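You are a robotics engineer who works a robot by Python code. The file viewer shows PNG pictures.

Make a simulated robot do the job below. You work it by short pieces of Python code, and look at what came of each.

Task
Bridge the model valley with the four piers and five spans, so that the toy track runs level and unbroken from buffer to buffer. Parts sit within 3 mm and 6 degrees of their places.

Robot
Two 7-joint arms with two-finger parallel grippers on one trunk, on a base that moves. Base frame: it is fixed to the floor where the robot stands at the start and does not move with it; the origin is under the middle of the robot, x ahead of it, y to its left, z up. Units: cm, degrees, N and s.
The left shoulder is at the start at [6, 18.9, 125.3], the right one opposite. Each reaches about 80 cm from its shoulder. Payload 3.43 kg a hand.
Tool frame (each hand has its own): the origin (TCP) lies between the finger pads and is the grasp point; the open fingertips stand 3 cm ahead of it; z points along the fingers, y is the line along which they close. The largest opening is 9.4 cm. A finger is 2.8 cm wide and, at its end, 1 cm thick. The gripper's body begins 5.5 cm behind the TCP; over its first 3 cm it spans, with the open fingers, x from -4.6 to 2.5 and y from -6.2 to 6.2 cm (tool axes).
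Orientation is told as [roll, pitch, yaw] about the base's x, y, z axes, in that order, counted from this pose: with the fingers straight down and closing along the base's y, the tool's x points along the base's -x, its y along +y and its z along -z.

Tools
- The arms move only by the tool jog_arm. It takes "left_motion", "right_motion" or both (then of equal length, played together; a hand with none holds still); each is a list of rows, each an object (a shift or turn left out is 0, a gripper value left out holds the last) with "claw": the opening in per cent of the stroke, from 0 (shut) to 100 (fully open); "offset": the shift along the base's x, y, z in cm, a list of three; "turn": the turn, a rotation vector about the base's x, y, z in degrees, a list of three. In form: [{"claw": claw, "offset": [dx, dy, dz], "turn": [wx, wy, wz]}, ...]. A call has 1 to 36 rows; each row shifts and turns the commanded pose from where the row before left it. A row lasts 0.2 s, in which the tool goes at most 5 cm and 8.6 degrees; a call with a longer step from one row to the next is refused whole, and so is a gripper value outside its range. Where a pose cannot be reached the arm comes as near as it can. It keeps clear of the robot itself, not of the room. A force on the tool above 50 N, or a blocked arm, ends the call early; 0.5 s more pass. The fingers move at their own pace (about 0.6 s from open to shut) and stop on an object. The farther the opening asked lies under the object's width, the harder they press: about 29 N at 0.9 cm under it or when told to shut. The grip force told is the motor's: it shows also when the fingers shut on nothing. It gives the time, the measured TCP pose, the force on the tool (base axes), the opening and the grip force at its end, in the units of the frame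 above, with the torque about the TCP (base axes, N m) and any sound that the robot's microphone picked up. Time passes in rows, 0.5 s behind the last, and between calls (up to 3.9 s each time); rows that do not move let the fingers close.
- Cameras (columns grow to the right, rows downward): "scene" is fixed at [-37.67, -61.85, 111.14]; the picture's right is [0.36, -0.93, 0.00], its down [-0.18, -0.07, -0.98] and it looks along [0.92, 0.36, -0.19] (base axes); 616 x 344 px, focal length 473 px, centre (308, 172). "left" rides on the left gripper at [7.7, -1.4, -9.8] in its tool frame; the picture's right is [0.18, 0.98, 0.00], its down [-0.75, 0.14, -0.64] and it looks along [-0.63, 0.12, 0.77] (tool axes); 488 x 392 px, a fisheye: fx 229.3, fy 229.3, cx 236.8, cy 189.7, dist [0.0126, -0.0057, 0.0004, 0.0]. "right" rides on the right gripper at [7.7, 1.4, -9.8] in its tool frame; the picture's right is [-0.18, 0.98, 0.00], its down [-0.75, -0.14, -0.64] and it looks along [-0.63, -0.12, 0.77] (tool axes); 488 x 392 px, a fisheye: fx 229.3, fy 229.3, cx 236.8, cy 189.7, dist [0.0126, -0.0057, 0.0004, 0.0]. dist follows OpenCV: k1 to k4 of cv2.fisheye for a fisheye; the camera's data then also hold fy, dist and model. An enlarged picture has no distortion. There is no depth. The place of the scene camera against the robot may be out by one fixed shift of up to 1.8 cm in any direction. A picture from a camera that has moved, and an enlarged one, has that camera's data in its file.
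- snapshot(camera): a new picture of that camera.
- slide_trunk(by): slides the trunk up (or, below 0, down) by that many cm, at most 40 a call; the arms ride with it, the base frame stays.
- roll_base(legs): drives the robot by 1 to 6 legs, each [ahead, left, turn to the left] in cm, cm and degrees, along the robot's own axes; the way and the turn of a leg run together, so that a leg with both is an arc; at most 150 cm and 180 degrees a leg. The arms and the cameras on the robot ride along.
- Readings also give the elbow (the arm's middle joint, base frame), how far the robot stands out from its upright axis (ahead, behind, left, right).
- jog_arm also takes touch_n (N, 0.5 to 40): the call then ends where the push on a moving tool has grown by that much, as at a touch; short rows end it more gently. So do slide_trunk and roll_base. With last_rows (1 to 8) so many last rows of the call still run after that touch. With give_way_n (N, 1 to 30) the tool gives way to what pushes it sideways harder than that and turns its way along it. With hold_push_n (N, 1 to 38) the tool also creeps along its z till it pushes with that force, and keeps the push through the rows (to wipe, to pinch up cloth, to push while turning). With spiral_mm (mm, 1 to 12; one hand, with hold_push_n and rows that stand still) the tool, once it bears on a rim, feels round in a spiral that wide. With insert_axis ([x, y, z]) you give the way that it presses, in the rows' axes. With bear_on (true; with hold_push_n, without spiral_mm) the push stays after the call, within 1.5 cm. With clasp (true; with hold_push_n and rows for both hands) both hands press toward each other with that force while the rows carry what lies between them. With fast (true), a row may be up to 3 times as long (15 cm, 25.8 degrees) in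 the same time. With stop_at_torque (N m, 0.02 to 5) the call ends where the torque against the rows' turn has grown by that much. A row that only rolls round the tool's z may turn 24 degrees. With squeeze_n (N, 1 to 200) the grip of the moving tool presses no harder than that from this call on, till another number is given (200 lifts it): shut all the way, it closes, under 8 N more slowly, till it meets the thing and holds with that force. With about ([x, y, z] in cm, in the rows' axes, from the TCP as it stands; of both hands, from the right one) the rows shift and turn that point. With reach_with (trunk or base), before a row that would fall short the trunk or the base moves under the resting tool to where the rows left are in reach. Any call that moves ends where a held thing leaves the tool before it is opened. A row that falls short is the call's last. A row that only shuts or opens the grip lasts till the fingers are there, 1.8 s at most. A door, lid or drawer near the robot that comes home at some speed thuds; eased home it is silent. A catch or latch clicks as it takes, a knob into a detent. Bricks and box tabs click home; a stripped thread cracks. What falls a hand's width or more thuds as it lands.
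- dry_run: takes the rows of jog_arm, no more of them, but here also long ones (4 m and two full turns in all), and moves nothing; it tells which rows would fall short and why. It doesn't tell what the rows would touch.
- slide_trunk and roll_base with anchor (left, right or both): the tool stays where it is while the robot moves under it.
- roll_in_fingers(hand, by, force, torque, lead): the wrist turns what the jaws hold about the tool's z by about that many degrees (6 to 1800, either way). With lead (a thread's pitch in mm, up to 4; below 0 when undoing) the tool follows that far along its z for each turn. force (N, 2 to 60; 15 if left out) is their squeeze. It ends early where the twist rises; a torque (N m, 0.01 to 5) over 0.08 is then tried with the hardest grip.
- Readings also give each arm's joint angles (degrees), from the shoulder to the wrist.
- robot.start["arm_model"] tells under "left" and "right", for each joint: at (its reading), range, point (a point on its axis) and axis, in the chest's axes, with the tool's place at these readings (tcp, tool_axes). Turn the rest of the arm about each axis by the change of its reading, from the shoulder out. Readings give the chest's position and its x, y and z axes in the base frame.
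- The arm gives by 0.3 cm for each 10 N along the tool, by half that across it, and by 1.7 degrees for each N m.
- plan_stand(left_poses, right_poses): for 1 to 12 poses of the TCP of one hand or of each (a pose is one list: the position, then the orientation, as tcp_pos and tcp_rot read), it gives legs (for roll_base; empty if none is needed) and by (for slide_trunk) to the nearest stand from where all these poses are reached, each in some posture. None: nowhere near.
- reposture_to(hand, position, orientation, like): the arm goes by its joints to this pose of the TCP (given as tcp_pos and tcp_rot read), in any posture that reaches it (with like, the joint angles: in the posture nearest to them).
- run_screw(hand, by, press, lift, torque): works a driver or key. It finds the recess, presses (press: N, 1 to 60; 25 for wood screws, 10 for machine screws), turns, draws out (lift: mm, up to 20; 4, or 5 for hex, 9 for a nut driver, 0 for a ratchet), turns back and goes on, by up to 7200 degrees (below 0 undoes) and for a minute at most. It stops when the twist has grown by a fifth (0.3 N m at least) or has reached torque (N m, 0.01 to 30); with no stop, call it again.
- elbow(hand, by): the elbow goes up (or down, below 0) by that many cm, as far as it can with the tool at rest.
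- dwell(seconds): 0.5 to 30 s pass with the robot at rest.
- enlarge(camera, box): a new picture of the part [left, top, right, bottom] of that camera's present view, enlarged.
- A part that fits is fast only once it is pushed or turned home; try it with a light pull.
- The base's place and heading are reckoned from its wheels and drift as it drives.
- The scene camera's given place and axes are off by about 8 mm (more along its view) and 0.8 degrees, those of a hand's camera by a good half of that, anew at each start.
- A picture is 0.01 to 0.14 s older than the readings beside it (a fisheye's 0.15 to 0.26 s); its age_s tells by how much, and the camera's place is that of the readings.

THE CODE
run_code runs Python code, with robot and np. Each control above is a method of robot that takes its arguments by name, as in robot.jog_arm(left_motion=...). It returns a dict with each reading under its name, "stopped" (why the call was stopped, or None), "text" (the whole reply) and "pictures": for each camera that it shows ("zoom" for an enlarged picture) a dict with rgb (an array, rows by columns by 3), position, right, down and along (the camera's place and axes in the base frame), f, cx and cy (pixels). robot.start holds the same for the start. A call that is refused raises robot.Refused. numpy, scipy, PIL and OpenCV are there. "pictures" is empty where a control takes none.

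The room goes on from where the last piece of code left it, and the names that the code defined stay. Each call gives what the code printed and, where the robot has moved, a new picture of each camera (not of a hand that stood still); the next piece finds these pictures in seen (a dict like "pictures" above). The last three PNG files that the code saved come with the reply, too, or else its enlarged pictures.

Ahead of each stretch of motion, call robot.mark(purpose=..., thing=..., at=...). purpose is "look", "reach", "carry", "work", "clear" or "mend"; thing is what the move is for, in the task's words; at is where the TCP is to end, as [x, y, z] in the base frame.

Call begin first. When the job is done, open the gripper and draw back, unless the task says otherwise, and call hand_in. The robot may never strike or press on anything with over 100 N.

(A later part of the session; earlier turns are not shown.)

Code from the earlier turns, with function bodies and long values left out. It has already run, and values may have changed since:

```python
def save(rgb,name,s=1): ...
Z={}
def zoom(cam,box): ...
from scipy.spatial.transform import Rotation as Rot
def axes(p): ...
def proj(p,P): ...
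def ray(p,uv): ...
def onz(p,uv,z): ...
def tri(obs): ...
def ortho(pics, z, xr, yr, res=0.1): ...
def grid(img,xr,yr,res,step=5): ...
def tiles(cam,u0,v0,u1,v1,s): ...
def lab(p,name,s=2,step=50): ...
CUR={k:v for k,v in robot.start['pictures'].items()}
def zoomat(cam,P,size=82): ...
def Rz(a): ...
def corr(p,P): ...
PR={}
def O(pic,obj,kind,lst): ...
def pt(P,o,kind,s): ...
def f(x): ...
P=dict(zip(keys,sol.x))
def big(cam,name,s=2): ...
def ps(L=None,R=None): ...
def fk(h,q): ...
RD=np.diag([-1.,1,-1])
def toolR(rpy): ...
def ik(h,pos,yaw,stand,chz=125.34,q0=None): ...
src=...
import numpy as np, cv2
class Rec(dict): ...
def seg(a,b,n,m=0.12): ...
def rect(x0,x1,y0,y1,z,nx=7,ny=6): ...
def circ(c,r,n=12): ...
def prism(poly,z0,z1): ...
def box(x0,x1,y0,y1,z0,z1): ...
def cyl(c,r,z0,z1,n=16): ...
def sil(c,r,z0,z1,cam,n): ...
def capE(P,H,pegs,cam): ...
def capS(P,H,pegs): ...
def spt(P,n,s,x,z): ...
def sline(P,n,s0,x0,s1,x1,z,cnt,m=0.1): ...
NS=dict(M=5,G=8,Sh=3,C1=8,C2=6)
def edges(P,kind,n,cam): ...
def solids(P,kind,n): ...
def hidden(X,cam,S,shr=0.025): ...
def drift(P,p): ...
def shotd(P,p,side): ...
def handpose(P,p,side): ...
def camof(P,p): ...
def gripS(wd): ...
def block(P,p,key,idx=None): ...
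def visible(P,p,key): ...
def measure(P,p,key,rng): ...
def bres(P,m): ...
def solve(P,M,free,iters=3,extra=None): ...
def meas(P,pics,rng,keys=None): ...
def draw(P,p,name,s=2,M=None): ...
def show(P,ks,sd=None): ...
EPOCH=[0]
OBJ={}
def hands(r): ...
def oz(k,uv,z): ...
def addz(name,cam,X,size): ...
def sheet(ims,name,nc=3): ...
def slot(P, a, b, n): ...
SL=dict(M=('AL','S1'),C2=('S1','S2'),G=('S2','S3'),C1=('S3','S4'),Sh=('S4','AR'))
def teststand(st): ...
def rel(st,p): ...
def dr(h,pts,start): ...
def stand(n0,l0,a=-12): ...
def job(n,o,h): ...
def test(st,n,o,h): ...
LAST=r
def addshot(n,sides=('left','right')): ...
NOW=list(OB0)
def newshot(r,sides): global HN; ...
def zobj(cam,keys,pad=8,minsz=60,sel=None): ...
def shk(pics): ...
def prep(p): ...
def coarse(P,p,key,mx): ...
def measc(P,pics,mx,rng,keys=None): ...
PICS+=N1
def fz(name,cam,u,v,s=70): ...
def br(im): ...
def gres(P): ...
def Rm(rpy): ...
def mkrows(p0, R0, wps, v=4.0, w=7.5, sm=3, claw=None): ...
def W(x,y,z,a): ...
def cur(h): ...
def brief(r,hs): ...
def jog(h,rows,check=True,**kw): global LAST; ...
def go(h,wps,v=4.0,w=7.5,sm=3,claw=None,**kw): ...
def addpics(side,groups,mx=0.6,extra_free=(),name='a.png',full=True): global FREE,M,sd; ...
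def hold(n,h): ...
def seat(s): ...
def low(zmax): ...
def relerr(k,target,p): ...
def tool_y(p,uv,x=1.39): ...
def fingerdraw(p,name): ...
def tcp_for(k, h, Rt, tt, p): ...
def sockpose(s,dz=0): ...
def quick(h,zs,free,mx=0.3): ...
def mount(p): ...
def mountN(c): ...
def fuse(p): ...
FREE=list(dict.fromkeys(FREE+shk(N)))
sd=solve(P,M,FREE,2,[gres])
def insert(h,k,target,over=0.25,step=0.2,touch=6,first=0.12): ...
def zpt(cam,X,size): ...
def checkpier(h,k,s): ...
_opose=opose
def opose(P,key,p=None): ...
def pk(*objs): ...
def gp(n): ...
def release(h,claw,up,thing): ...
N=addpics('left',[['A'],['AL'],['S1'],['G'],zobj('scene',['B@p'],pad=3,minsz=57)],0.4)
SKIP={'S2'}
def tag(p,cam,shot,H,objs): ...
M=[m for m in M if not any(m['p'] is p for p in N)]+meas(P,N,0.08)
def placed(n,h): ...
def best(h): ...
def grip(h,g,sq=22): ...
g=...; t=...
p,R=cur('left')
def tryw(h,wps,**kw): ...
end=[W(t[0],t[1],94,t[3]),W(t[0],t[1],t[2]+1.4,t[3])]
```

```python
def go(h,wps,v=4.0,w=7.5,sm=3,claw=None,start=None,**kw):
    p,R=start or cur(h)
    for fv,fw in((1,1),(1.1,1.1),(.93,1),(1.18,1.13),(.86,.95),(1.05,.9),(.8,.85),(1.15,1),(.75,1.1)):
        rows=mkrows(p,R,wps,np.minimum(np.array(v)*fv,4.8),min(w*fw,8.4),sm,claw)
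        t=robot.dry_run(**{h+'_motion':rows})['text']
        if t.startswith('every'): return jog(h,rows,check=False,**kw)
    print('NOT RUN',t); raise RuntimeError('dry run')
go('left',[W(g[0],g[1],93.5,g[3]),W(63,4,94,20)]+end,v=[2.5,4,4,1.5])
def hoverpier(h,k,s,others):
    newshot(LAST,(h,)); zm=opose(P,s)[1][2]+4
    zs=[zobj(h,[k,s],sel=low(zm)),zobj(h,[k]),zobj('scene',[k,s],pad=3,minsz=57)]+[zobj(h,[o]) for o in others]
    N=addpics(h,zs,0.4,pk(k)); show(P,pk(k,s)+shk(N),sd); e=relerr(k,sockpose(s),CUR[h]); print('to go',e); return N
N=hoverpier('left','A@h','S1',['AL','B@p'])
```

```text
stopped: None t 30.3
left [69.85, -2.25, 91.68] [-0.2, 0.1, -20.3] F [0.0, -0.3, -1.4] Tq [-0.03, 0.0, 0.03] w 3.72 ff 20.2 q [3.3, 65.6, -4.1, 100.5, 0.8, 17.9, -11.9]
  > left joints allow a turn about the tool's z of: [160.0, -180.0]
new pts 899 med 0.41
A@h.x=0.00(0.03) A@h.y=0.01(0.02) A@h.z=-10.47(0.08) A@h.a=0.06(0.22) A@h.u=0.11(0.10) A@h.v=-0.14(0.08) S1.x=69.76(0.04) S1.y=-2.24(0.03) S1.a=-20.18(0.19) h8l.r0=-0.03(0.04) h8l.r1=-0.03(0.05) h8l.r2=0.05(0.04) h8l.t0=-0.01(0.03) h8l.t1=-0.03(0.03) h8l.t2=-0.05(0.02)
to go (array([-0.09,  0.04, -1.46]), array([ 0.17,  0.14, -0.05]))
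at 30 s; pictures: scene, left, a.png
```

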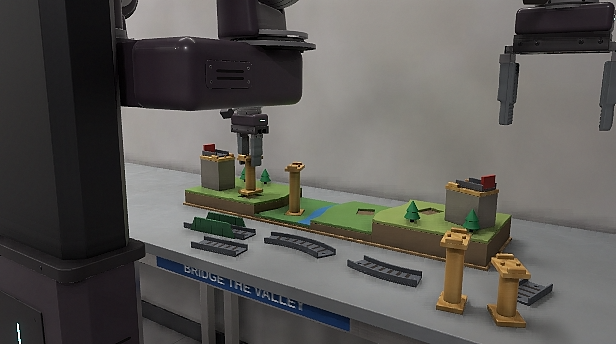

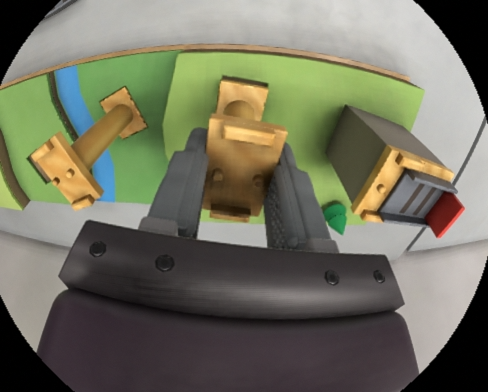

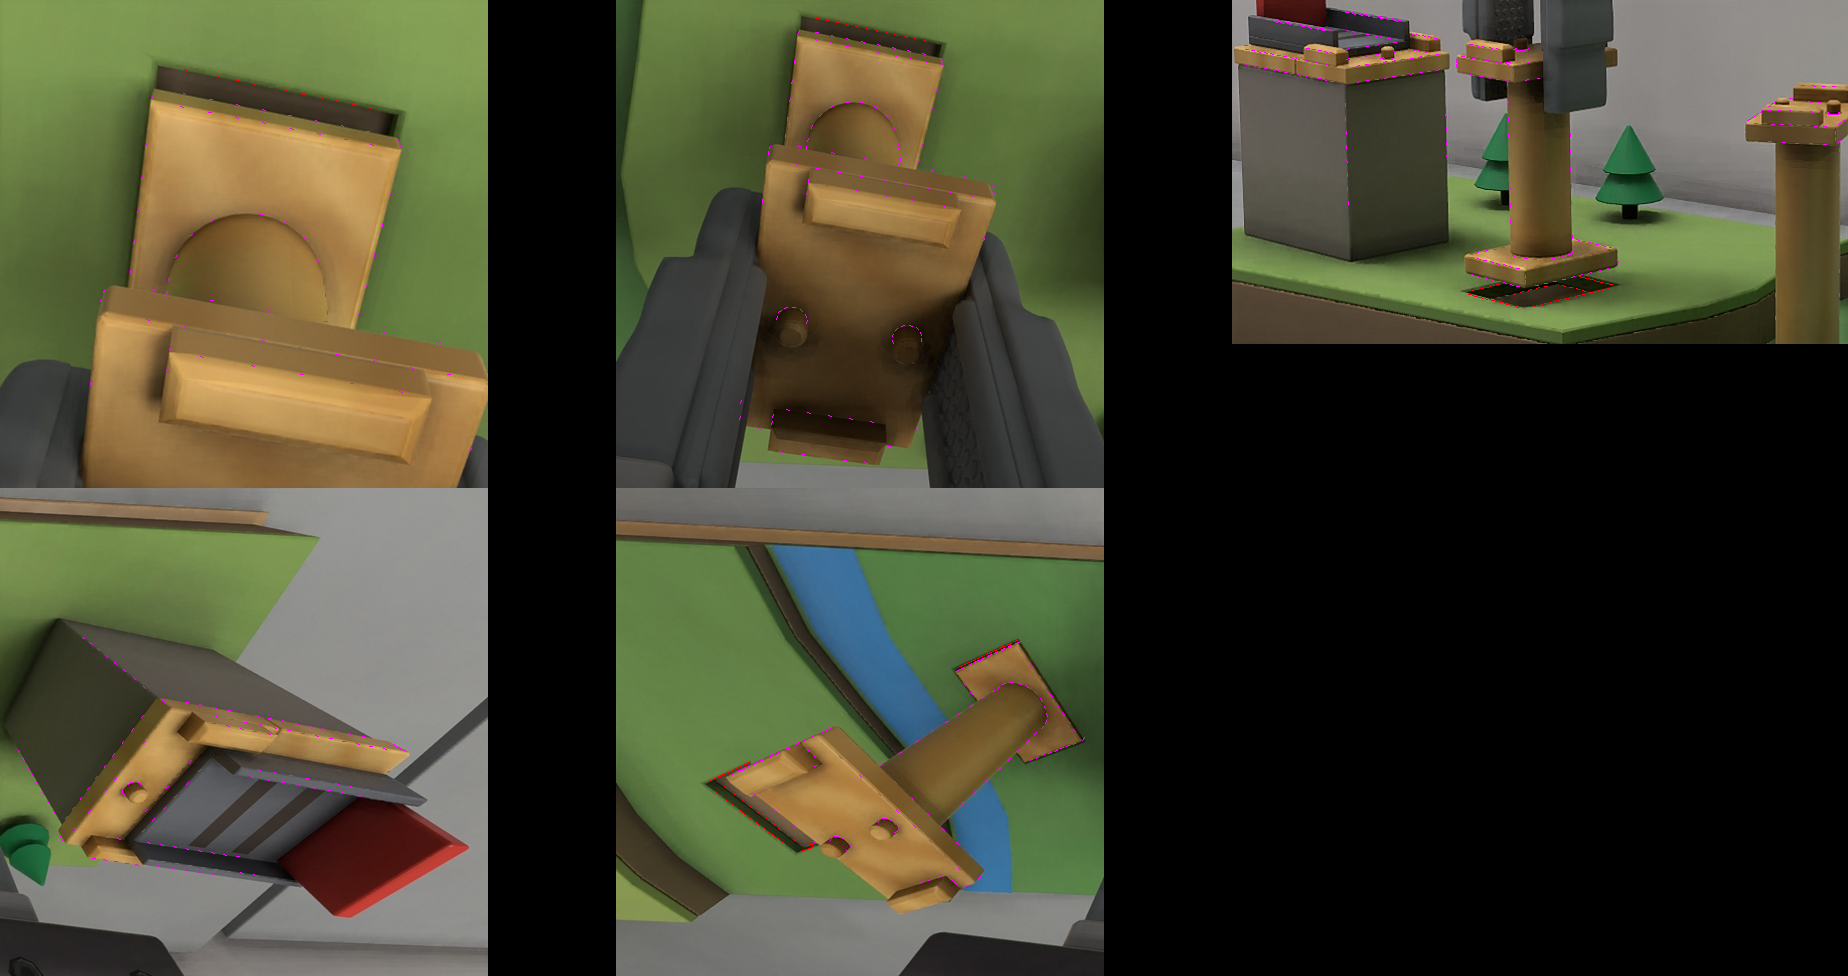

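```python
def insert(h,k,target,over=0.25,step=0.2,touch=9,first=0.12,rmin=0.3):
    p=CUR[h]; R,t=opose(P,k,p); e=Rot.from_matrix(target[0]@R.T).as_rotvec(degrees=True); e=np.where(np.abs(e)>rmin,e,0)
    Rt=Rot.from_rotvec(e,degrees=True).as_matrix()@R
    pn,Rn=tcp_for(k,h,Rt,target[1],p); pos,rpy,_=p['hands'][h]
    d=pn-pos; depth=-d[2]+over-first
    rows=[dict(offset=[float(d[0]),float(d[1]),-first],turn=[float(x) for x in e])]
    n=int(np.ceil(depth/step)); rows+=[dict(offset=[0,0,-float(depth/n)]) for _ in range(n)]
    print('corr',d,e,'expected seat z',pn[2])
    return jog(h,rows,check=False,touch_n=touch)
insert('left','A@h',sockpose('S1'),step=0.25)
e=checkpier('left','A@h','S1')
```

```text
corr [-0.09  0.04 -1.46] [0. 0. 0.] expected seat z 90.255931654192
stopped: None t 32.1
left [69.79, -2.35, 90.27] [-0.2, 0.1, -20.3] F [1.0, 0.2, 1.1] Tq [0.04, -0.05, 0.0] w 3.72 ff 20.2 q [3.3, 67.7, -3.5, 99.0, 0.8, 16.9, -11.8]
  > left joints allow a turn about the tool's z of: [160.0, -180.0]
pts 482 med 0.55
A@h.x=-0.00(0.01) A@h.y=0.01(0.01) A@h.z=-10.47(0.01) A@h.a=0.08(0.16) A@h.u=0.11(0.07) A@h.v=-0.14(0.05) h9l.r0=0.02(0.07) h9l.r1=-0.03(0.07) h9l.r2=-0.00(0.07) h9l.t0=-0.04(0.02) h9l.t1=0.12(0.02) h9l.t2=-0.05(0.01)
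to go (array([-0.01, -0.02, -0.08]), array([0.11, 0.07, 0.02]))
at 32 s; pictures: scene, left, a.png
```

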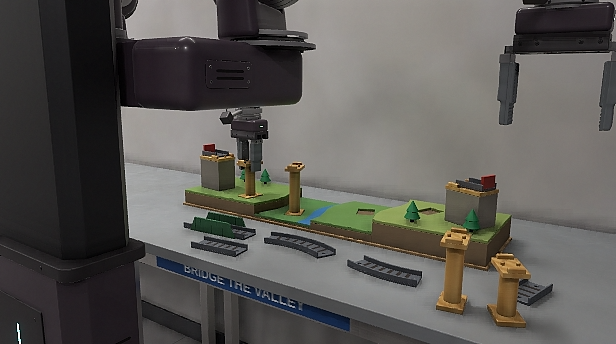

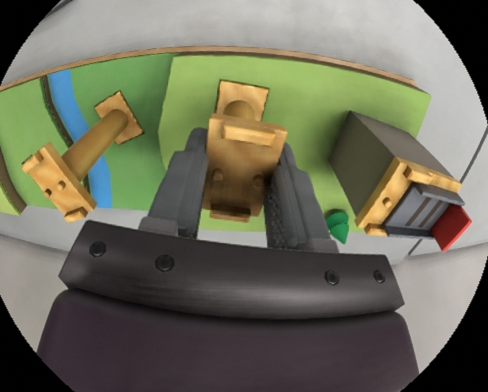

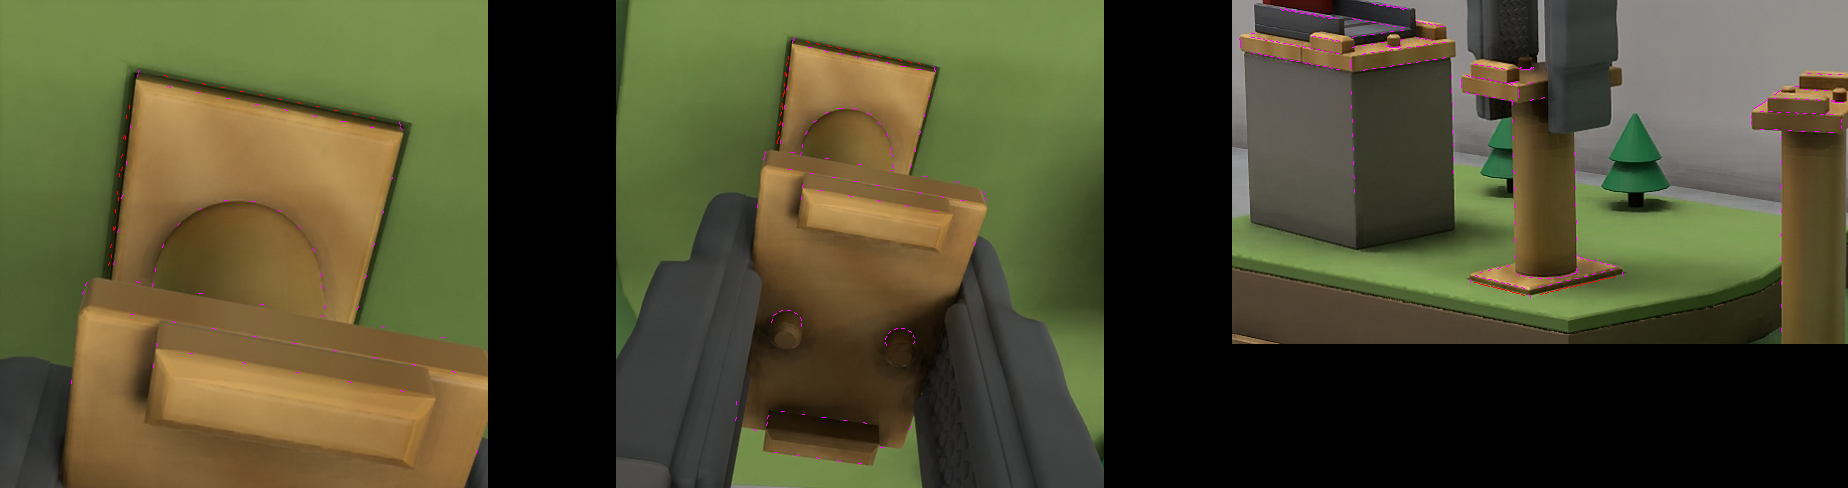

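```python
placed('A','left')
release('left',68,6,'pier on the left terrace')
def gs(n,o): return np.array([P[n+'.x'],P[n+'.y'],P['T']+3.25,P[n+'.a']+o])
g=gs('M',-90); p,R=cur('left'); print(g)
robot.mark(purpose='reach',thing='medium straight span',at=[float(x) for x in g[:3]])
go('left',[(p+[0,0,6.5],R),W(56,-5,95,-58),W(g[0],g[1],87.5,g[3]),W(g[0],g[1],g[2]+4.5,g[3])],v=[2.5,4,4,2])
newshot(LAST,('left',))
N=addpics('left',[['M'],['C1'],['G'],zobj('scene',['A@p'],pad=3,minsz=57)],0.4)
show(P,pk('M','A@p','S1','B@p','S2')+['T','top']+shk(N),sd)
```

```text
stopped: None t 32.7
left [69.78, -2.32, 90.05] [-0.1, 0.2, -20.3] F [0.2, 0.1, -0.1] Tq [-0.02, 0.0, 0.01] w 6.43 ff 0.0 q [3.2, 67.9, -3.5, 98.9, 0.3, 16.7, -11.3]
  > left joints allow a turn about the tool's z of: [160.0, -180.0]
[ 41.94  -9.93  79.28 -96.17]
stopped: None t 36.6
left [42.95, -9.72, 87.59] [-0.3, 0.2, -93.8] F [-0.1, 0.8, -0.2] Tq [0.05, 0.01, -0.01] w 6.43 ff 0.0 q [-32.0, 4.3, 90.3, 85.6, 22.2, 0.2, -71.5]
  > left hand out of reach, approached as far as the arm can: row 15 (row 15: joint 3 at its end (1 is at the shoulder); short by 1.9 cm and 2.0 degrees)
  > left joints allow a turn about the tool's z of: [280.0, -360.0]
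new pts 406 med 0.57
M.x=41.92(0.02) M.y=-9.97(0.02) M.a=-6.17(0.06) A@p.x=69.74(0.05) A@p.y=-2.23(0.04) A@p.a=-20.35(0.87) S1.x=69.72(0.03) S1.y=-2.29(0.03) S1.a=-20.18(0.19) B@p.x=68.53(0.03) B@p.y=-15.61(0.02) B@p.a=10.08(0.22) S2.x=68.50(0.03) S2.y=-15.66(0.02) S2.a=9.83(0.17) T=76.12(0.08) top=89.55(0.08) h10l.r0=0.03(0.06) h10l.r1=0.02(0.06) h10l.r2=0.01(0.04) h10l.t0=-0.02(0.03) h10l.t1=0.09(0.03) h10l.t2=-0.10(0.02)
at 37 s; pictures: scene, left, a.png
```

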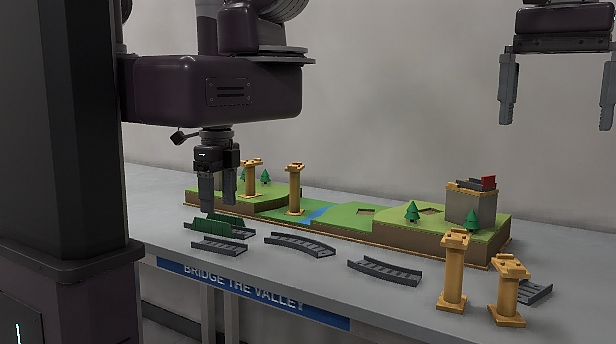

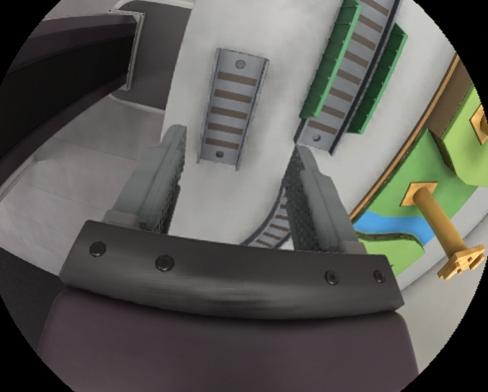

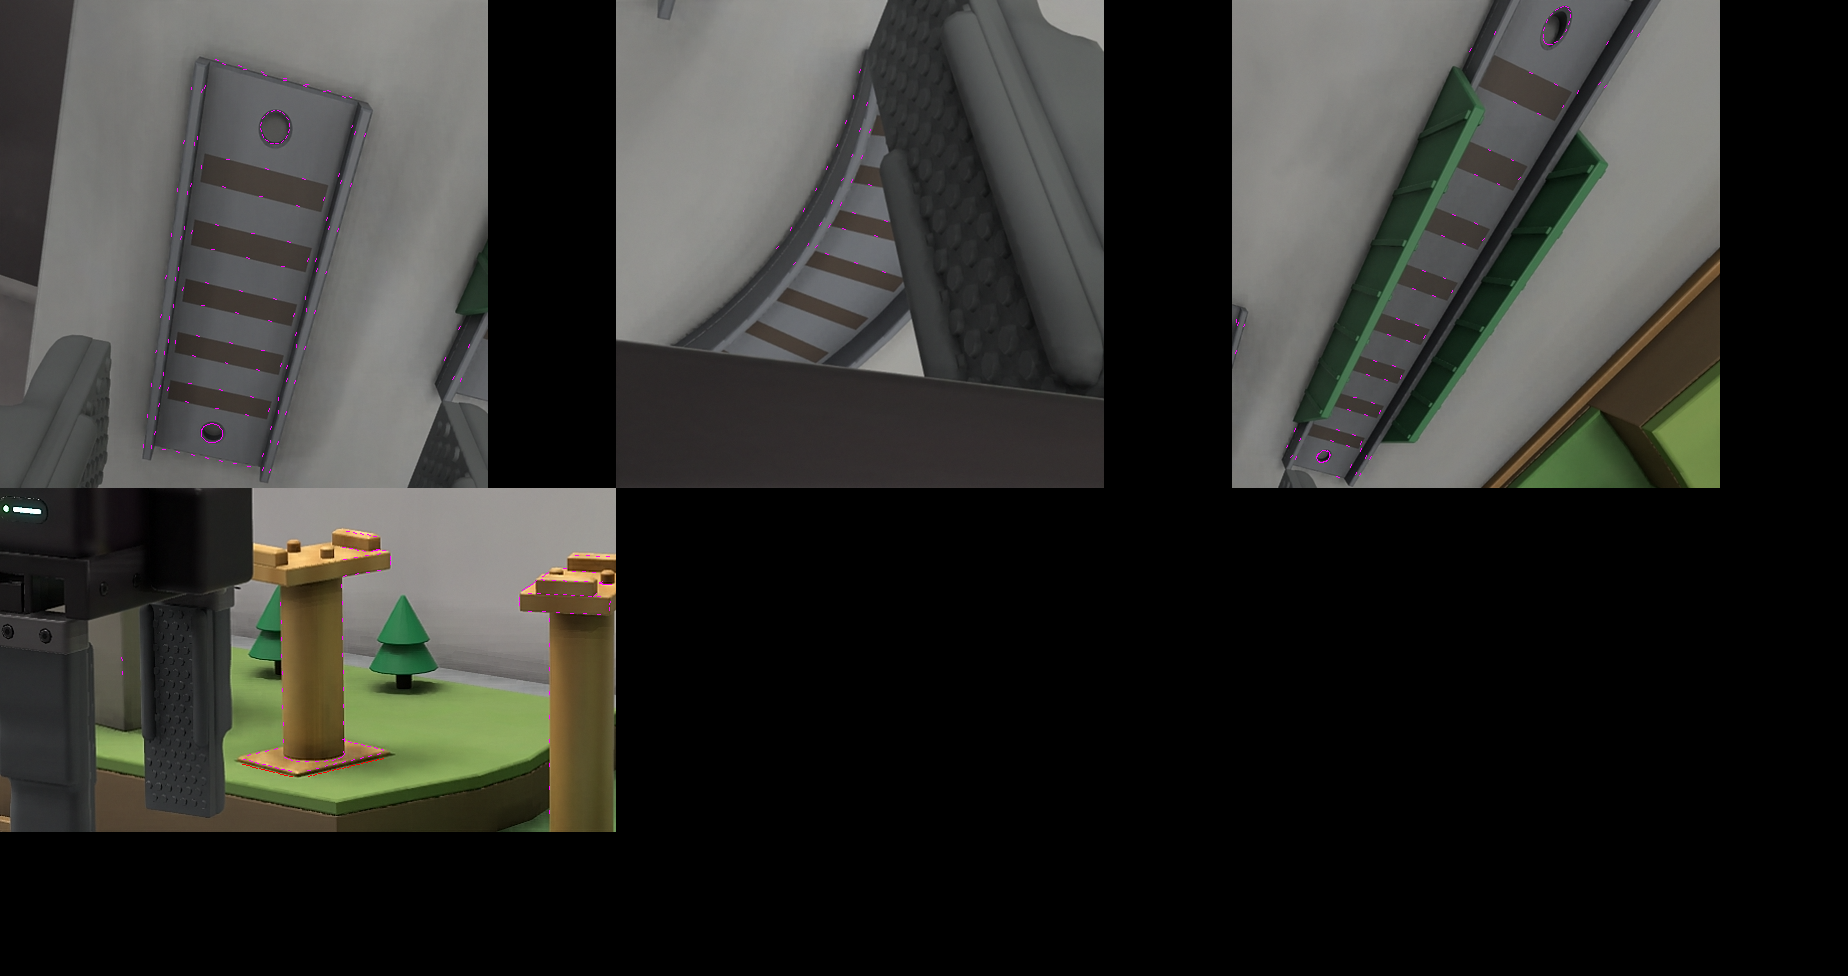

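```python
print(LAST['text'])
g=gs('M',-90)
print(tryw('left',[W(g[0],g[1],g[2]+4.5,g[3]),W(*g)],v=[2,2]))
p,R=cur('left'); print(robot.dry_run(left_motion=mkrows(p,R,[W(g[0],g[1],g[2]+4.5,g[3]),W(*g)],2))['text'])
ST=LAST['robot x, y, heading']; cz=LAST['chest position'][2]
for z in (87.6,84,79.4): print(z,ik('left',[g[0],g[1],z],g[3],(LAST['chest position'][0],LAST['chest position'][1],ST[2]),cz))
```

```text
t: 36.6
left_tcp_pos: [42.95, -9.72, 87.59]
left_tcp_rot: [-0.3, 0.2, -93.8]
left_force: [-0.1, 0.8, -0.2]
left_torque: [0.05, 0.01, -0.01]
left_gripper_width: 6.43
left_finger_force: 0.0
left_joint angles: [-32.0, 4.3, 90.3, 85.6, 22.2, 0.2, -71.5]
left_elbow: [40.83, -6.83, 135.09]
left hand out of reach, approached as far as the arm can: row 15 (row 15: joint 3 at its end (1 is at the shoulder); short by 1.9 cm and 2.0 degrees)
right_tcp_pos: [24.16, -67.9, 108.51]
right_tcp_rot: [0.2, 0.1, -12.4]
right_force: [0.3, 0.0, -0.3]
right_torque: [0.01, -0.01, 0.03]
right_gripper_width: 9.39
right_finger_force: 0.1
right_joint angles: [71.5, 27.8, 1.9, 117.9, -0.1, 32.5, -71.5]
right_elbow: [22.67, -50.58, 150.14]
left joints allow a turn about the tool's z of: [280.0, -360.0]
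trunk travel left (down, up): [-83.1, 15.9]
robot x, y, heading: [18.37, -12.41, -12.5]
stands out: [29.5, 26.5, 27.8, 59.1]
chest position: [18.77, -12.89, 123.99]
chest axes: [[0.9766, -0.2151, -0.0004], [0.2151, 0.9766, 0.0012], [0.0002, -0.0012, 1.0]]
('every row is in reach', 7)
every row is in reach
87.6 (array([-34.95,  40.39,  43.05, 118.46,   0.15, -21.82, -48.87]), np.float64(3.960198595372982e-06))
84 (array([-34.93,  48.03,  44.13, 112.12,   0.13, -24.2 , -48.86]), np.float64(3.4940535737241977e-06))
79.4 (array([-34.92,  57.73,  44.47, 103.58,   0.13, -25.69, -48.87]), np.float64(3.018086468032918e-06))
at 37 s; pictures: scene
```

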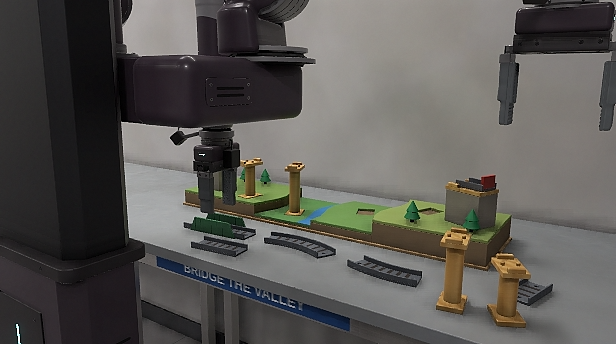

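```python
def chest(): return np.array(LAST['chest position']),np.array(LAST['chest axes']).T
def jpath(h,q1):
    q0=np.array(LAST[h+'_joint angles']); c,Rc=chest(); out=[]
    for s in np.linspace(0,1,7):
        t,R,_=fk(h,q0+(q1-q0)*s); Rw=Rot.from_matrix(Rc@R@RD).as_euler('xyz',degrees=True); out.append([*(c+Rc@t),*Rw])
    return np.array(out)
def ikn(h,pos,yaw):
    c,_=chest(); return ik(h,pos,yaw,(c[0],c[1],LAST['robot x, y, heading'][2]),c[2])[0]
q1=ikn('left',[g[0],g[1],85],g[3]); J=jpath('left',q1); print(J)
if J[:,2].min()>83.5 and np.abs(J[:,:2]-g[:2]).max()<4:
    LAST=robot.reposture_to(hand='left',position=[float(g[0]),float(g[1]),85.],orientation=[0,0,float(g[3])],like=[float(x) for x in q1]); brief(LAST,['left']); print(LAST['chest position'])
```

```text
[[ 42.89  -9.52  87.57  -0.34   0.17 -93.72]
 [ 43.13  -9.36  87.37   0.38   1.24 -94.16]
 [ 43.25  -9.32  87.06   0.88   1.83 -94.63]
 [ 43.21  -9.39  86.67   1.13   1.98 -95.12]
 [ 42.99  -9.52  86.18   1.09   1.71 -95.56]
 [ 42.56  -9.7   85.62   0.72   1.06 -95.91]
 [ 41.91  -9.9   85.    -0.02   0.07 -96.1 ]]
stopped: None t 38.3
left [41.94, -9.89, 85.07] [-0.1, 0.2, -96.2] F [0.0, -0.2, 0.2] Tq [0.04, 0.01, 0.01] w 6.43 ff 0.1 q [-35.0, 43.9, 46.8, 112.1, 0.2, -22.7, -48.9]
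[18.75, -12.88, 124.19]
at 38 s; pictures: scene, left
```

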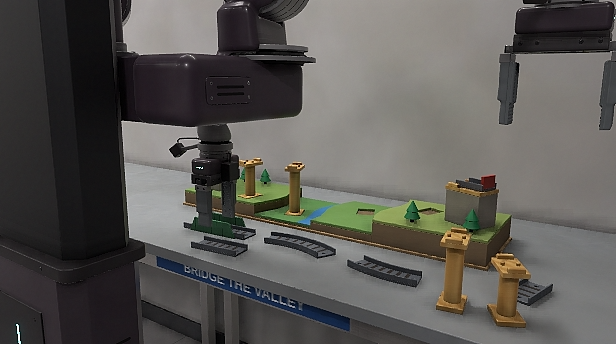

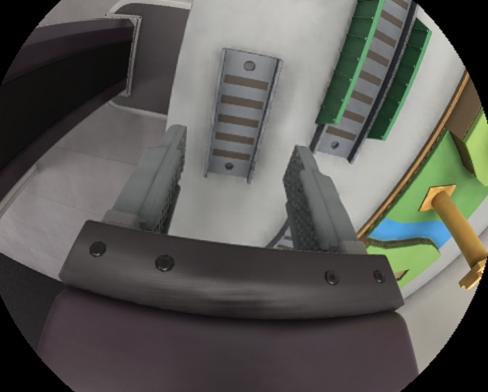

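```python
newshot(LAST,('left',))
N=addpics('left',[['M'],['G'],['B@p']],0.4,name=None)
show(P,pk('M')+['T','top']+shk(N),sd)
grip('left',gs('M',-90))
hold('M','left')
newshot(LAST,('left',))
N,s_=quick('left',[zobj('left',['M@h']),zobj('left',['G']),zobj('scene',['M@h'],pad=3,minsz=57)],pk('M@h'))
show(P,pk('M@h')+shk(N),s_); print(opose(P,'M@h',CUR['left'])[1])
sheet([draw(P,p,None,1) for p in N],'a.png',3)
```

```text
new pts 379 med 0.47
M.x=41.89(0.02) M.y=-9.98(0.02) M.a=-6.16(0.06) T=76.14(0.08) top=89.57(0.08) h11l.r0=-0.02(0.05) h11l.r1=-0.01(0.05) h11l.r2=0.02(0.04) h11l.t0=0.10(0.03) h11l.t1=0.02(0.03) h11l.t2=-0.05(0.02)
stopped: None t 41.1
left [41.79, -10.03, 79.37] [0.0, 0.1, -96.2] F [-0.2, 0.1, 6.5] Tq [-0.15, 0.0, -0.05] w 4.29 ff 19.1 q [-35.1, 57.2, 48.2, 99.5, 0.0, -25.0, -48.6]
  > left joints allow a turn about the tool's z of: [120.0, -220.0]
M@h.x=-0.06 M@h.y=0.09 M@h.z=-3.23 M@h.a=90.04 M@h.u=0.00 M@h.v=0.00
pts 412 med 0.54
M@h.x=-0.01(0.01) M@h.y=-0.03(0.01) M@h.z=-3.28(0.02) M@h.a=89.72(0.11) M@h.u=0.14(0.18) M@h.v=-0.04(0.30) h12l.r0=-0.03(0.07) h12l.r1=-0.01(0.07) h12l.r2=0.01(0.06) h12l.t0=-0.01(0.03) h12l.t1=-0.00(0.02) h12l.t2=0.04(0.02)
[41.71 -9.98 76.16]
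at 41 s; pictures: scene, left, a.png
```

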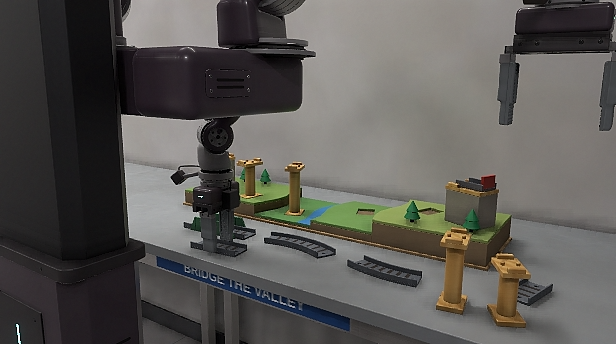

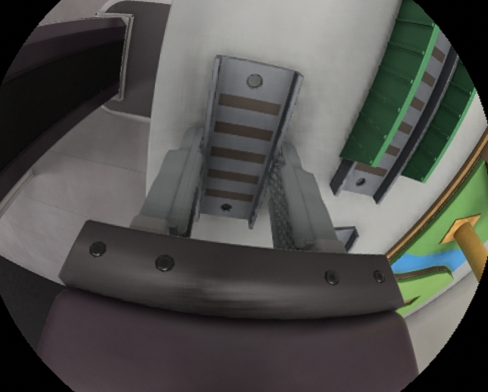

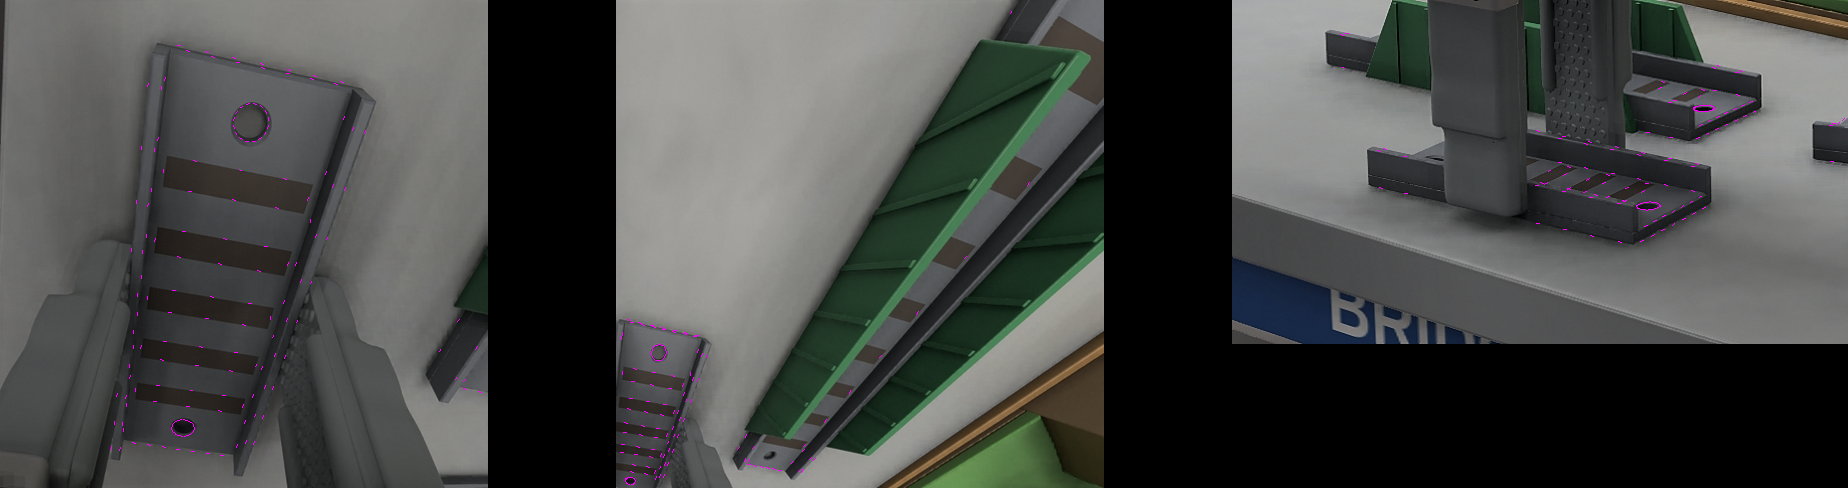

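```python
TREES=[tri([(camof(P,Z['s1']),(417,170.5)),(camof(P,Z['l2']),(318,382))])[0],tri([(camof(P,Z['s1']),(537,183)),(camof(P,Z['l2']),(254,369))])[0],tri([(camof(P,Z['s2']),(46,162)),(camof(P,Z['lS4']),(367,187))])[0],tri([(camof(P,Z['s2']),(362,207)),(camof(P,Z['lS4']),(150,128))])[0]]
print(np.array(TREES))
def bodypts(k,w):
    pts=[[x,s*y,z] for x in(-1.4,1.4) for s in(-1,1) for y,z in((w/2,-3),(w/2+1,-3),(w/2+1.8,0))]
    pts+=[[x,y,5.5] for x in(-2.5,4.6) for y in(-6.2,0,6.2)]+[[x,y,7.5] for x in(-6,-11) for y in(-4,4)]
    pts=np.array(pts,float)
    if k:
        o=OBJ[k]; E=edges(P,o['kind'],o['n'],np.array([30.,0,30]))[:,:3]
        R=Rz(P[k+'.a']); pts=np.vstack([pts,E@R.T+[P[k+'.x'],P[k+'.y'],P[k+'.z']]])
    return pts
def clear(X):
    out={}
    for k in NOW:
        if '@h' in k or OBJ[k]['kind']=='sock': continue
        R,t=opose(P,k); L=(X-t)@R
        out[k]=min((L@N_.T-D).max(1).min() for N_,D in solids(P,OBJ[k]['kind'],OBJ[k]['n']))
    for i,T_ in enumerate(TREES): out['tree%d'%i]=np.maximum(np.linalg.norm(X[:,:2]-T_[:2],axis=1)-2,X[:,2]-T_[2]).min()
    n=X[:,:2]@Rz(-12)[:2,0]; out['land']=np.maximum(62.5-n,X[:,2]-81.8).min(); out['table']=(X[:,2]-P['T']).min()
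    k=min(out,key=out.get); return k,round(float(out[k]),1)
def jclear(h,q0,q1,k,w):
    c,Rc=chest(); B=bodypts(k,w)
    for s in np.linspace(0,1,13):
        t,R,_=fk(h,q0+(q1-q0)*s); Rw=Rc@R@RD; pw=c+Rc@t
        print(np.round(pw,1),np.round(Rot.from_matrix(Rw).as_euler('xyz',degrees=True),1),clear(B@Rw.T+pw))
def slotp(n):
    a,b=SL[n]; m=dict(S1='A@p',S2='B@p',S3='C@p',S4='D@p'); a=m.get(a,a); b=m.get(b,b)
    x,y,yaw,mis=slot(P,a,b,n); return Rz(yaw),np.array([x,y,P['top']]),yaw,mis
Rt,tt,yaw,mis=slotp('M'); print(tt,yaw,mis,LAST['chest position'])
q0=ikn('left',[41.8,-10,90],-96.2); q1=ikn('left',[tt[0],tt[1],96.5],yaw-90); print(q0,q1)
jclear('left',q0,q1,'M@h',4.3)
```

```text
[[ 84.36   7.64  85.13]
 [ 83.52   0.49  85.13]
 [ 57.95 -46.83  86.53]
 [ 55.84 -58.64  86.55]]
[71.7   3.13 89.57] -20.275804787492376 -0.13204686807437582 [18.78, -12.85, 124.91]
[-35.37  37.22  42.43 121.01   0.16 -20.58 -48.48] [  10.68   42.9    26.25   81.83   -0.21   29.03 -108.27]
[41.8 -9.9 90. ] [ -0.    0.1 -96.1] ('G', 7.1)
[ 44.2 -10.4  89.8] [ -0.    0.1 -97.3] ('G', 6.8)
[ 46.7 -10.7  89.7] [ -0.    0.1 -98.5] ('G', 6.8)
[ 49.4 -10.7  89.8] [ -0.1   0.  -99.6] ('G', 6.8)
[ 52.1 -10.4  90. ] [  -0.1    0.  -100.8] ('land', 6.2)
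[54.8 -9.7 90.3] [  -0.1    0.  -102. ] ('land', 5.2)
[57.6 -8.8 90.8] [  -0.     0.  -103.2] ('B@p', 3.9)
[60.3 -7.6 91.4] [  -0.     0.  -104.3] ('A@p', 2.3)
[62.9 -6.  92.2] [  -0.     0.  -105.5] ('A@p', 0.3)
[65.4 -4.1 93.1] [  -0.     0.  -106.7] ('A@p', 0.1)
[67.7 -1.9 94.1] [  -0.     0.  -107.9] ('A@p', 0.7)
[69.8  0.5 95.2] [  -0.     0.1 -109. ] ('A@p', 1.8)
[71.7  3.3 96.5] [  -0.     0.1 -110.2] ('AL', 2.3)
at 41 s; pictures: none, as the robot has not moved
```

```python
print(tryw('left',[W(41.8,-10,85,-96.2),W(46,-8,97,-98)],v=[2.5,4]))
q0=ikn('left',[46,-8,97],-98); q1=ikn('left',[tt[0],tt[1],96.5],yaw-90); print(q0,q1)
jclear('left',q0,q1,'M@h',4.3)
```

```text
('every row is in reach', 8)
[-23.34  22.19  37.1  128.14   0.56  -7.36 -62.72] [  10.68   42.9    26.25   81.83   -0.21   29.03 -108.27]
[46.  -7.9 97. ] [ -0.    0.1 -97.9] ('B@p', 12.4)
[48.2 -8.1 96.6] [ -0.    0.1 -98.9] ('B@p', 11.5)
[50.5 -8.1 96.3] [  -0.1    0.  -100. ] ('B@p', 9.2)
[52.8 -7.9 96.1] [  -0.1    0.  -101. ] ('A@p', 7.3)
[55.1 -7.5 95.9] [  -0.1   -0.  -102. ] ('A@p', 6.3)
[57.4 -6.9 95.8] [  -0.1   -0.  -103. ] ('A@p', 5.0)
[59.7 -6.  95.7] [  -0.    -0.  -104.1] ('A@p', 3.2)
[61.9 -5.  95.7] [  -0.    -0.  -105.1] ('A@p', 2.2)
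[64.1 -3.7 95.7] [  -0.    -0.  -106.1] ('A@p', 2.3)
[66.2 -2.3 95.9] [  -0.    -0.  -107.1] ('A@p', 2.4)
[68.1 -0.6 96. ] [  -0.     0.  -108.2] ('A@p', 2.6)
[70.   1.2 96.2] [  -0.     0.1 -109.2] ('AL', 2.4)
[71.7  3.3 96.5] [  -0.     0.1 -110.2] ('AL', 2.3)
at 41 s; pictures: scene
```

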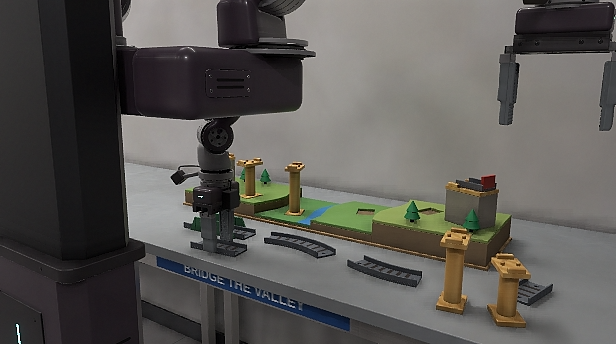

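```python
def jmin(h,q1,k):
    q0=np.array(LAST[h+'_joint angles']); c,Rc=chest(); B=bodypts(k,LAST[h+'_gripper_width']); o=[]; tl=0
    for s in np.linspace(0,1,17):
        t,R,_=fk(h,q0+(q1-q0)*s); Rw=Rc@R@RD; o.append(clear(B@Rw.T+c+Rc@t)); tl=max(tl,np.degrees(np.arccos(min(Rw[2,2],1))))
    return min(o,key=lambda a:a[1]),round(tl,1)
def repo(h,pos,yaw,k=None,need=1.8):
    global LAST
    q1=ikn(h,pos,yaw); (nm,c),tl=jmin(h,q1,k); print('joint path: nearest',nm,c,'tilt',tl,q1)
    if c<need: raise RuntimeError('too close')
    LAST=robot.reposture_to(hand=h,position=[float(x) for x in pos],orientation=[0,0,float(yaw)],like=[float(x) for x in q1]); brief(LAST,[h]); return LAST
robot.mark(purpose='carry',thing='medium straight span to the left abutment and first pier',at=[float(tt[0]),float(tt[1]),92.85])
go('left',[W(41.8,-10,85,-96.2),W(46,-8,97,-98)],v=[2.5,4])
repo('left',[tt[0],tt[1],96.7],yaw-89.72,'M@h')
def hoverspan(h,n,extra=()):
    k=n+'@h'; m=dict(S1='A@p',S2='B@p',S3='C@p',S4='D@p'); a,b=[m.get(x,x) for x in SL[n]]
    newshot(LAST,(h,)); hi=lambda X:X[:,2]>P['top']-1
    zs=[zobj(h,[k]),zobj(h,[a],sel=hi),zobj(h,[b],sel=hi),zobj('scene',[k,a,b],pad=3,minsz=57,sel=hi)]+[zobj(h,[o]) for o in extra]
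    N=addpics(h,zs,0.35,pk(k)); show(P,pk(k,a,b)+shk(N)+[n+'.L','he','pd'],sd)
    Rt,tt,yaw,mis=slotp(n); print('mismatch',mis,'to go',relerr(k,(Rt,tt),CUR[h])); return N
N=hoverspan('left','M',['B@p'])
```

```text
stopped: None t 43.1
left [46.15, -8.04, 96.98] [0.1, -0.3, -97.8] F [-0.4, 0.1, -0.6] Tq [0.0, 0.0, 0.01] w 4.3 ff 19.7 q [-22.7, 21.6, 37.8, 127.9, -1.8, -7.6, -60.9]
  > left joints allow a turn about the tool's z of: [250.0, -40.0]
joint path: nearest AL 2.3 tilt 0.4 [  10.63   42.58   26.23   81.98   -0.21   29.22 -107.94]
stopped: None t 45.3
left [71.71, 3.13, 96.74] [0.0, -0.1, -109.9] F [0.0, 0.6, -0.4] Tq [0.02, 0.0, 0.0] w 4.29 ff 19.1 q [10.7, 44.9, 20.1, 86.5, 0.4, 28.6, -108.5]
new pts 710 med 0.57
M@h.x=-0.01(0.02) M@h.y=-0.03(0.01) M@h.z=-3.31(0.07) M@h.a=89.85(0.09) M@h.u=0.30(0.15) M@h.v=0.08(0.28) AL.x=73.67(0.03) AL.y=8.47(0.03) AL.a=-20.40(0.10) A@p.x=69.67(0.04) A@p.y=-2.27(0.03) A@p.a=-20.32(0.58) h13l.r0=-0.01(0.07) h13l.r1=0.00(0.07) h13l.r2=-0.00(0.07) h13l.t0=0.01(0.03) h13l.t1=0.05(0.03) h13l.t2=-0.08(0.02) M.L=11.42(0.01) he=1.03(0.01) pd=1.10(0.00)
mismatch -0.10027448387407745 to go (array([ 0.  , -0.07, -3.78]), array([-0.19, -0.04, -0.46]))
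at 45 s; pictures: scene, left, a.png
```

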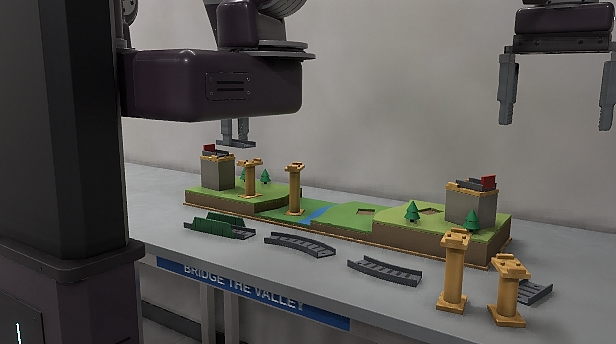

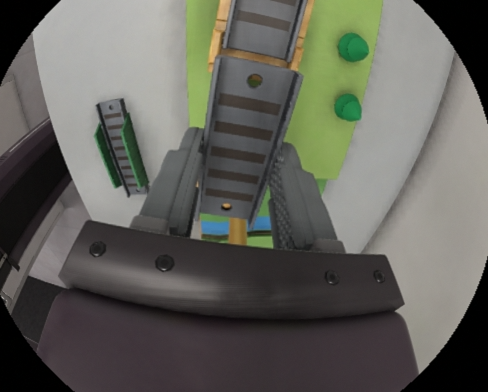

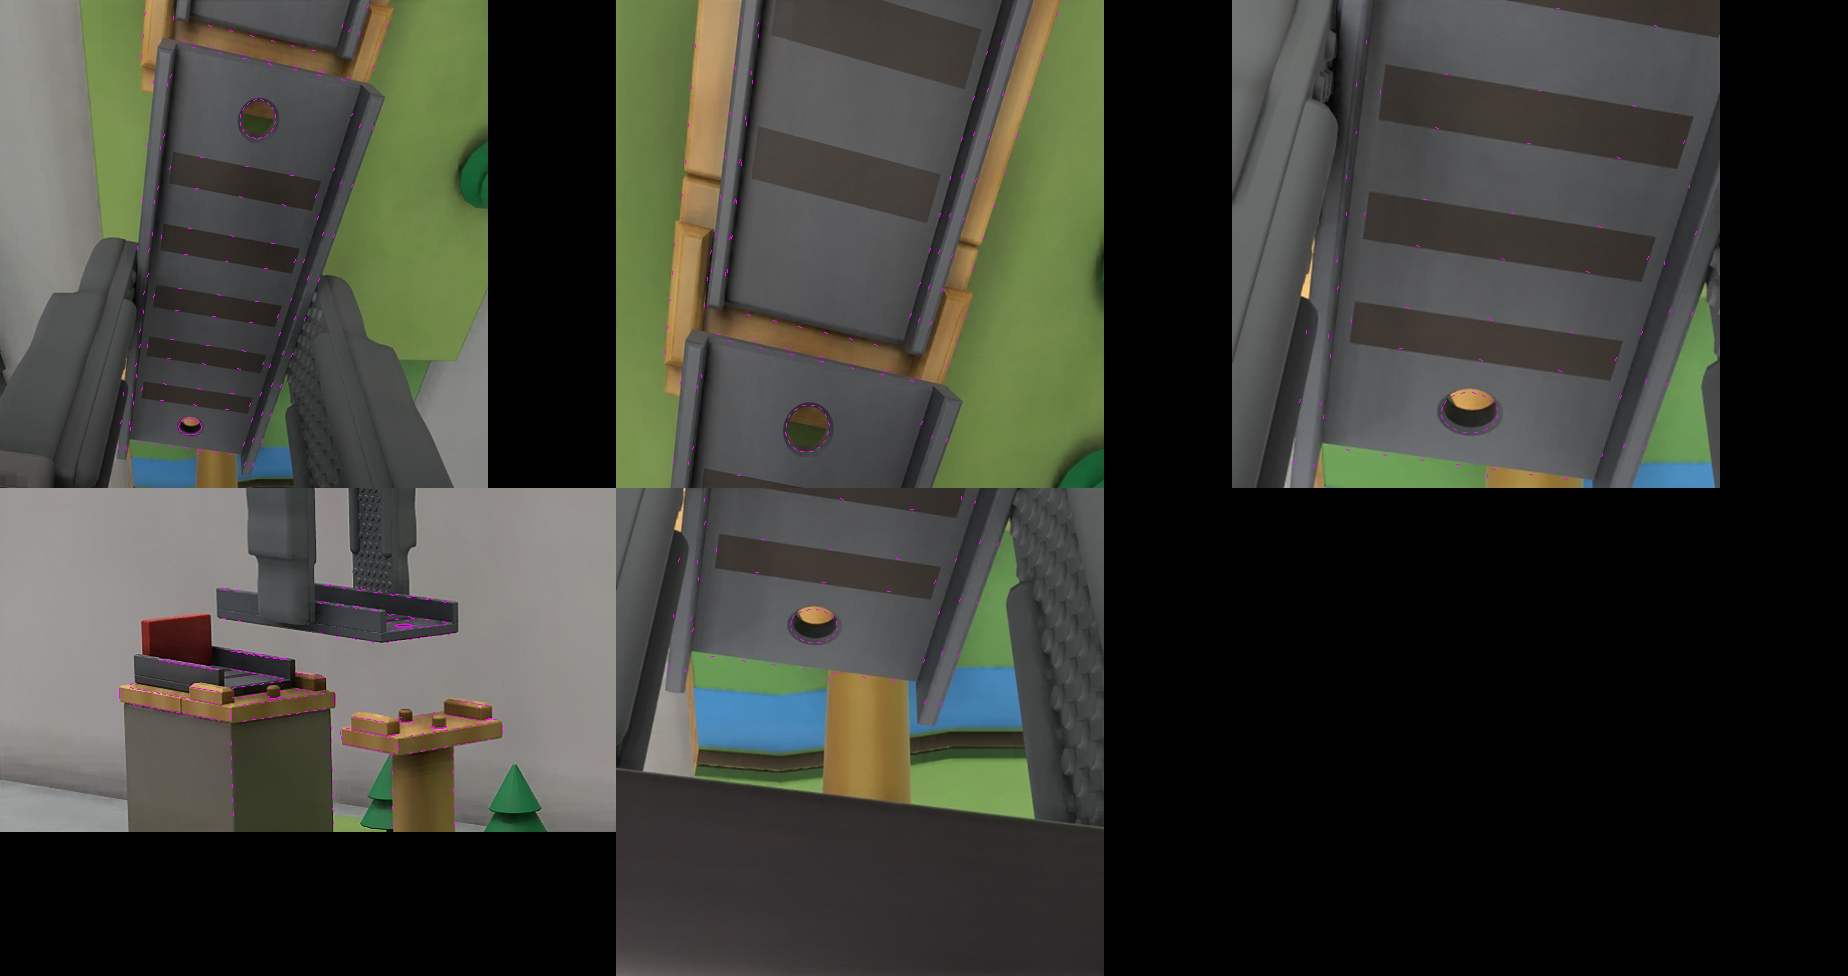

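```python
src=src.replace("circ(spt(P,n,s*(h-P['he']),0,dt),P['hr'],16)]","circ(spt(P,n,s*(h-P['he']),0,dt-P['hc']),P['hr'],20)]")
src=src.replace("for x0,x1,z in((-w,w,dt),","for x0,x1,z in((-w,w,dt-P['hc']),")
P['hc']=0.06; PR['hc']=(0.06,0.03); FREE.append('hc')
_NS=dict(NS); exec(src); NS=_NS
M=meas(P,PICS,0.08); sd=solve(P,M,FREE,2,[gres]); show(P,['hc','hr','he','pd','pr','dt','w','M.L','G.L','Sh.L','C1.L','C2.L','T','top'],sd)
def slotpose(n,dz=0):
    Rt,tt,_,_=slotp(n); return Rt,tt+[0,0,dz]
def lower(h,k,target,v=1.2):
    p=CUR[h]; pn,Rn=tcp_for(k,h,*target,p); pos,rpy,_=p['hands'][h]
    return jog(h,mkrows(pos,Rm(rpy),[(pn,Rn)],v,sm=2))
print(slotp('M')[3],relerr('M@h',slotpose('M'),CUR['left']))
lower('left','M@h',slotpose('M',1.55))
N=hoverspan('left','M',['B@p'])
```

```text
hc=0.08(0.00) hr=0.37(0.00) he=1.04(0.00) pd=1.10(0.00) pr=0.28(0.00) dt=0.48(0.00) w=2.18(0.00) M.L=11.41(0.01) G.L=17.89(0.02) Sh.L=8.38(0.02) C1.L=16.36(0.02) C2.L=13.46(0.01) T=76.17(0.07) top=89.60(0.07)
-0.0719423309544549 (array([-0.  , -0.06, -3.78]), array([-0.25, -0.06, -0.56]))
stopped: None t 46.4
left [71.56, 3.14, 94.61] [-0.2, -0.2, -110.4] F [-0.3, 0.3, 0.1] Tq [0.0, -0.02, 0.01] w 4.29 ff 18.7 q [10.7, 49.0, 21.0, 84.1, 0.3, 26.1, -109.0]
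  > left joints allow a turn about the tool's z of: [60.0, -280.0]
new pts 739 med 0.47
M@h.x=-0.02(0.02) M@h.y=-0.02(0.01) M@h.z=-3.33(0.07) M@h.a=89.95(0.07) M@h.u=0.40(0.11) M@h.v=0.12(0.20) AL.x=73.66(0.02) AL.y=8.49(0.02) AL.a=-20.34(0.09) A@p.x=69.65(0.03) A@p.y=-2.26(0.03) A@p.a=-20.31(0.44) h14l.r0=0.01(0.06) h14l.r1=-0.02(0.07) h14l.r2=-0.06(0.06) h14l.t0=0.06(0.03) h14l.t1=-0.05(0.03) h14l.t2=0.00(0.02) M.L=11.40(0.01) he=1.03(0.00) pd=1.10(0.00)
mismatch -0.06437747627446555 to go (array([ 0.08,  0.02, -1.68]), array([-0.35, -0.22,  0.  ]))
at 46 s; pictures: scene, left, a.png
```

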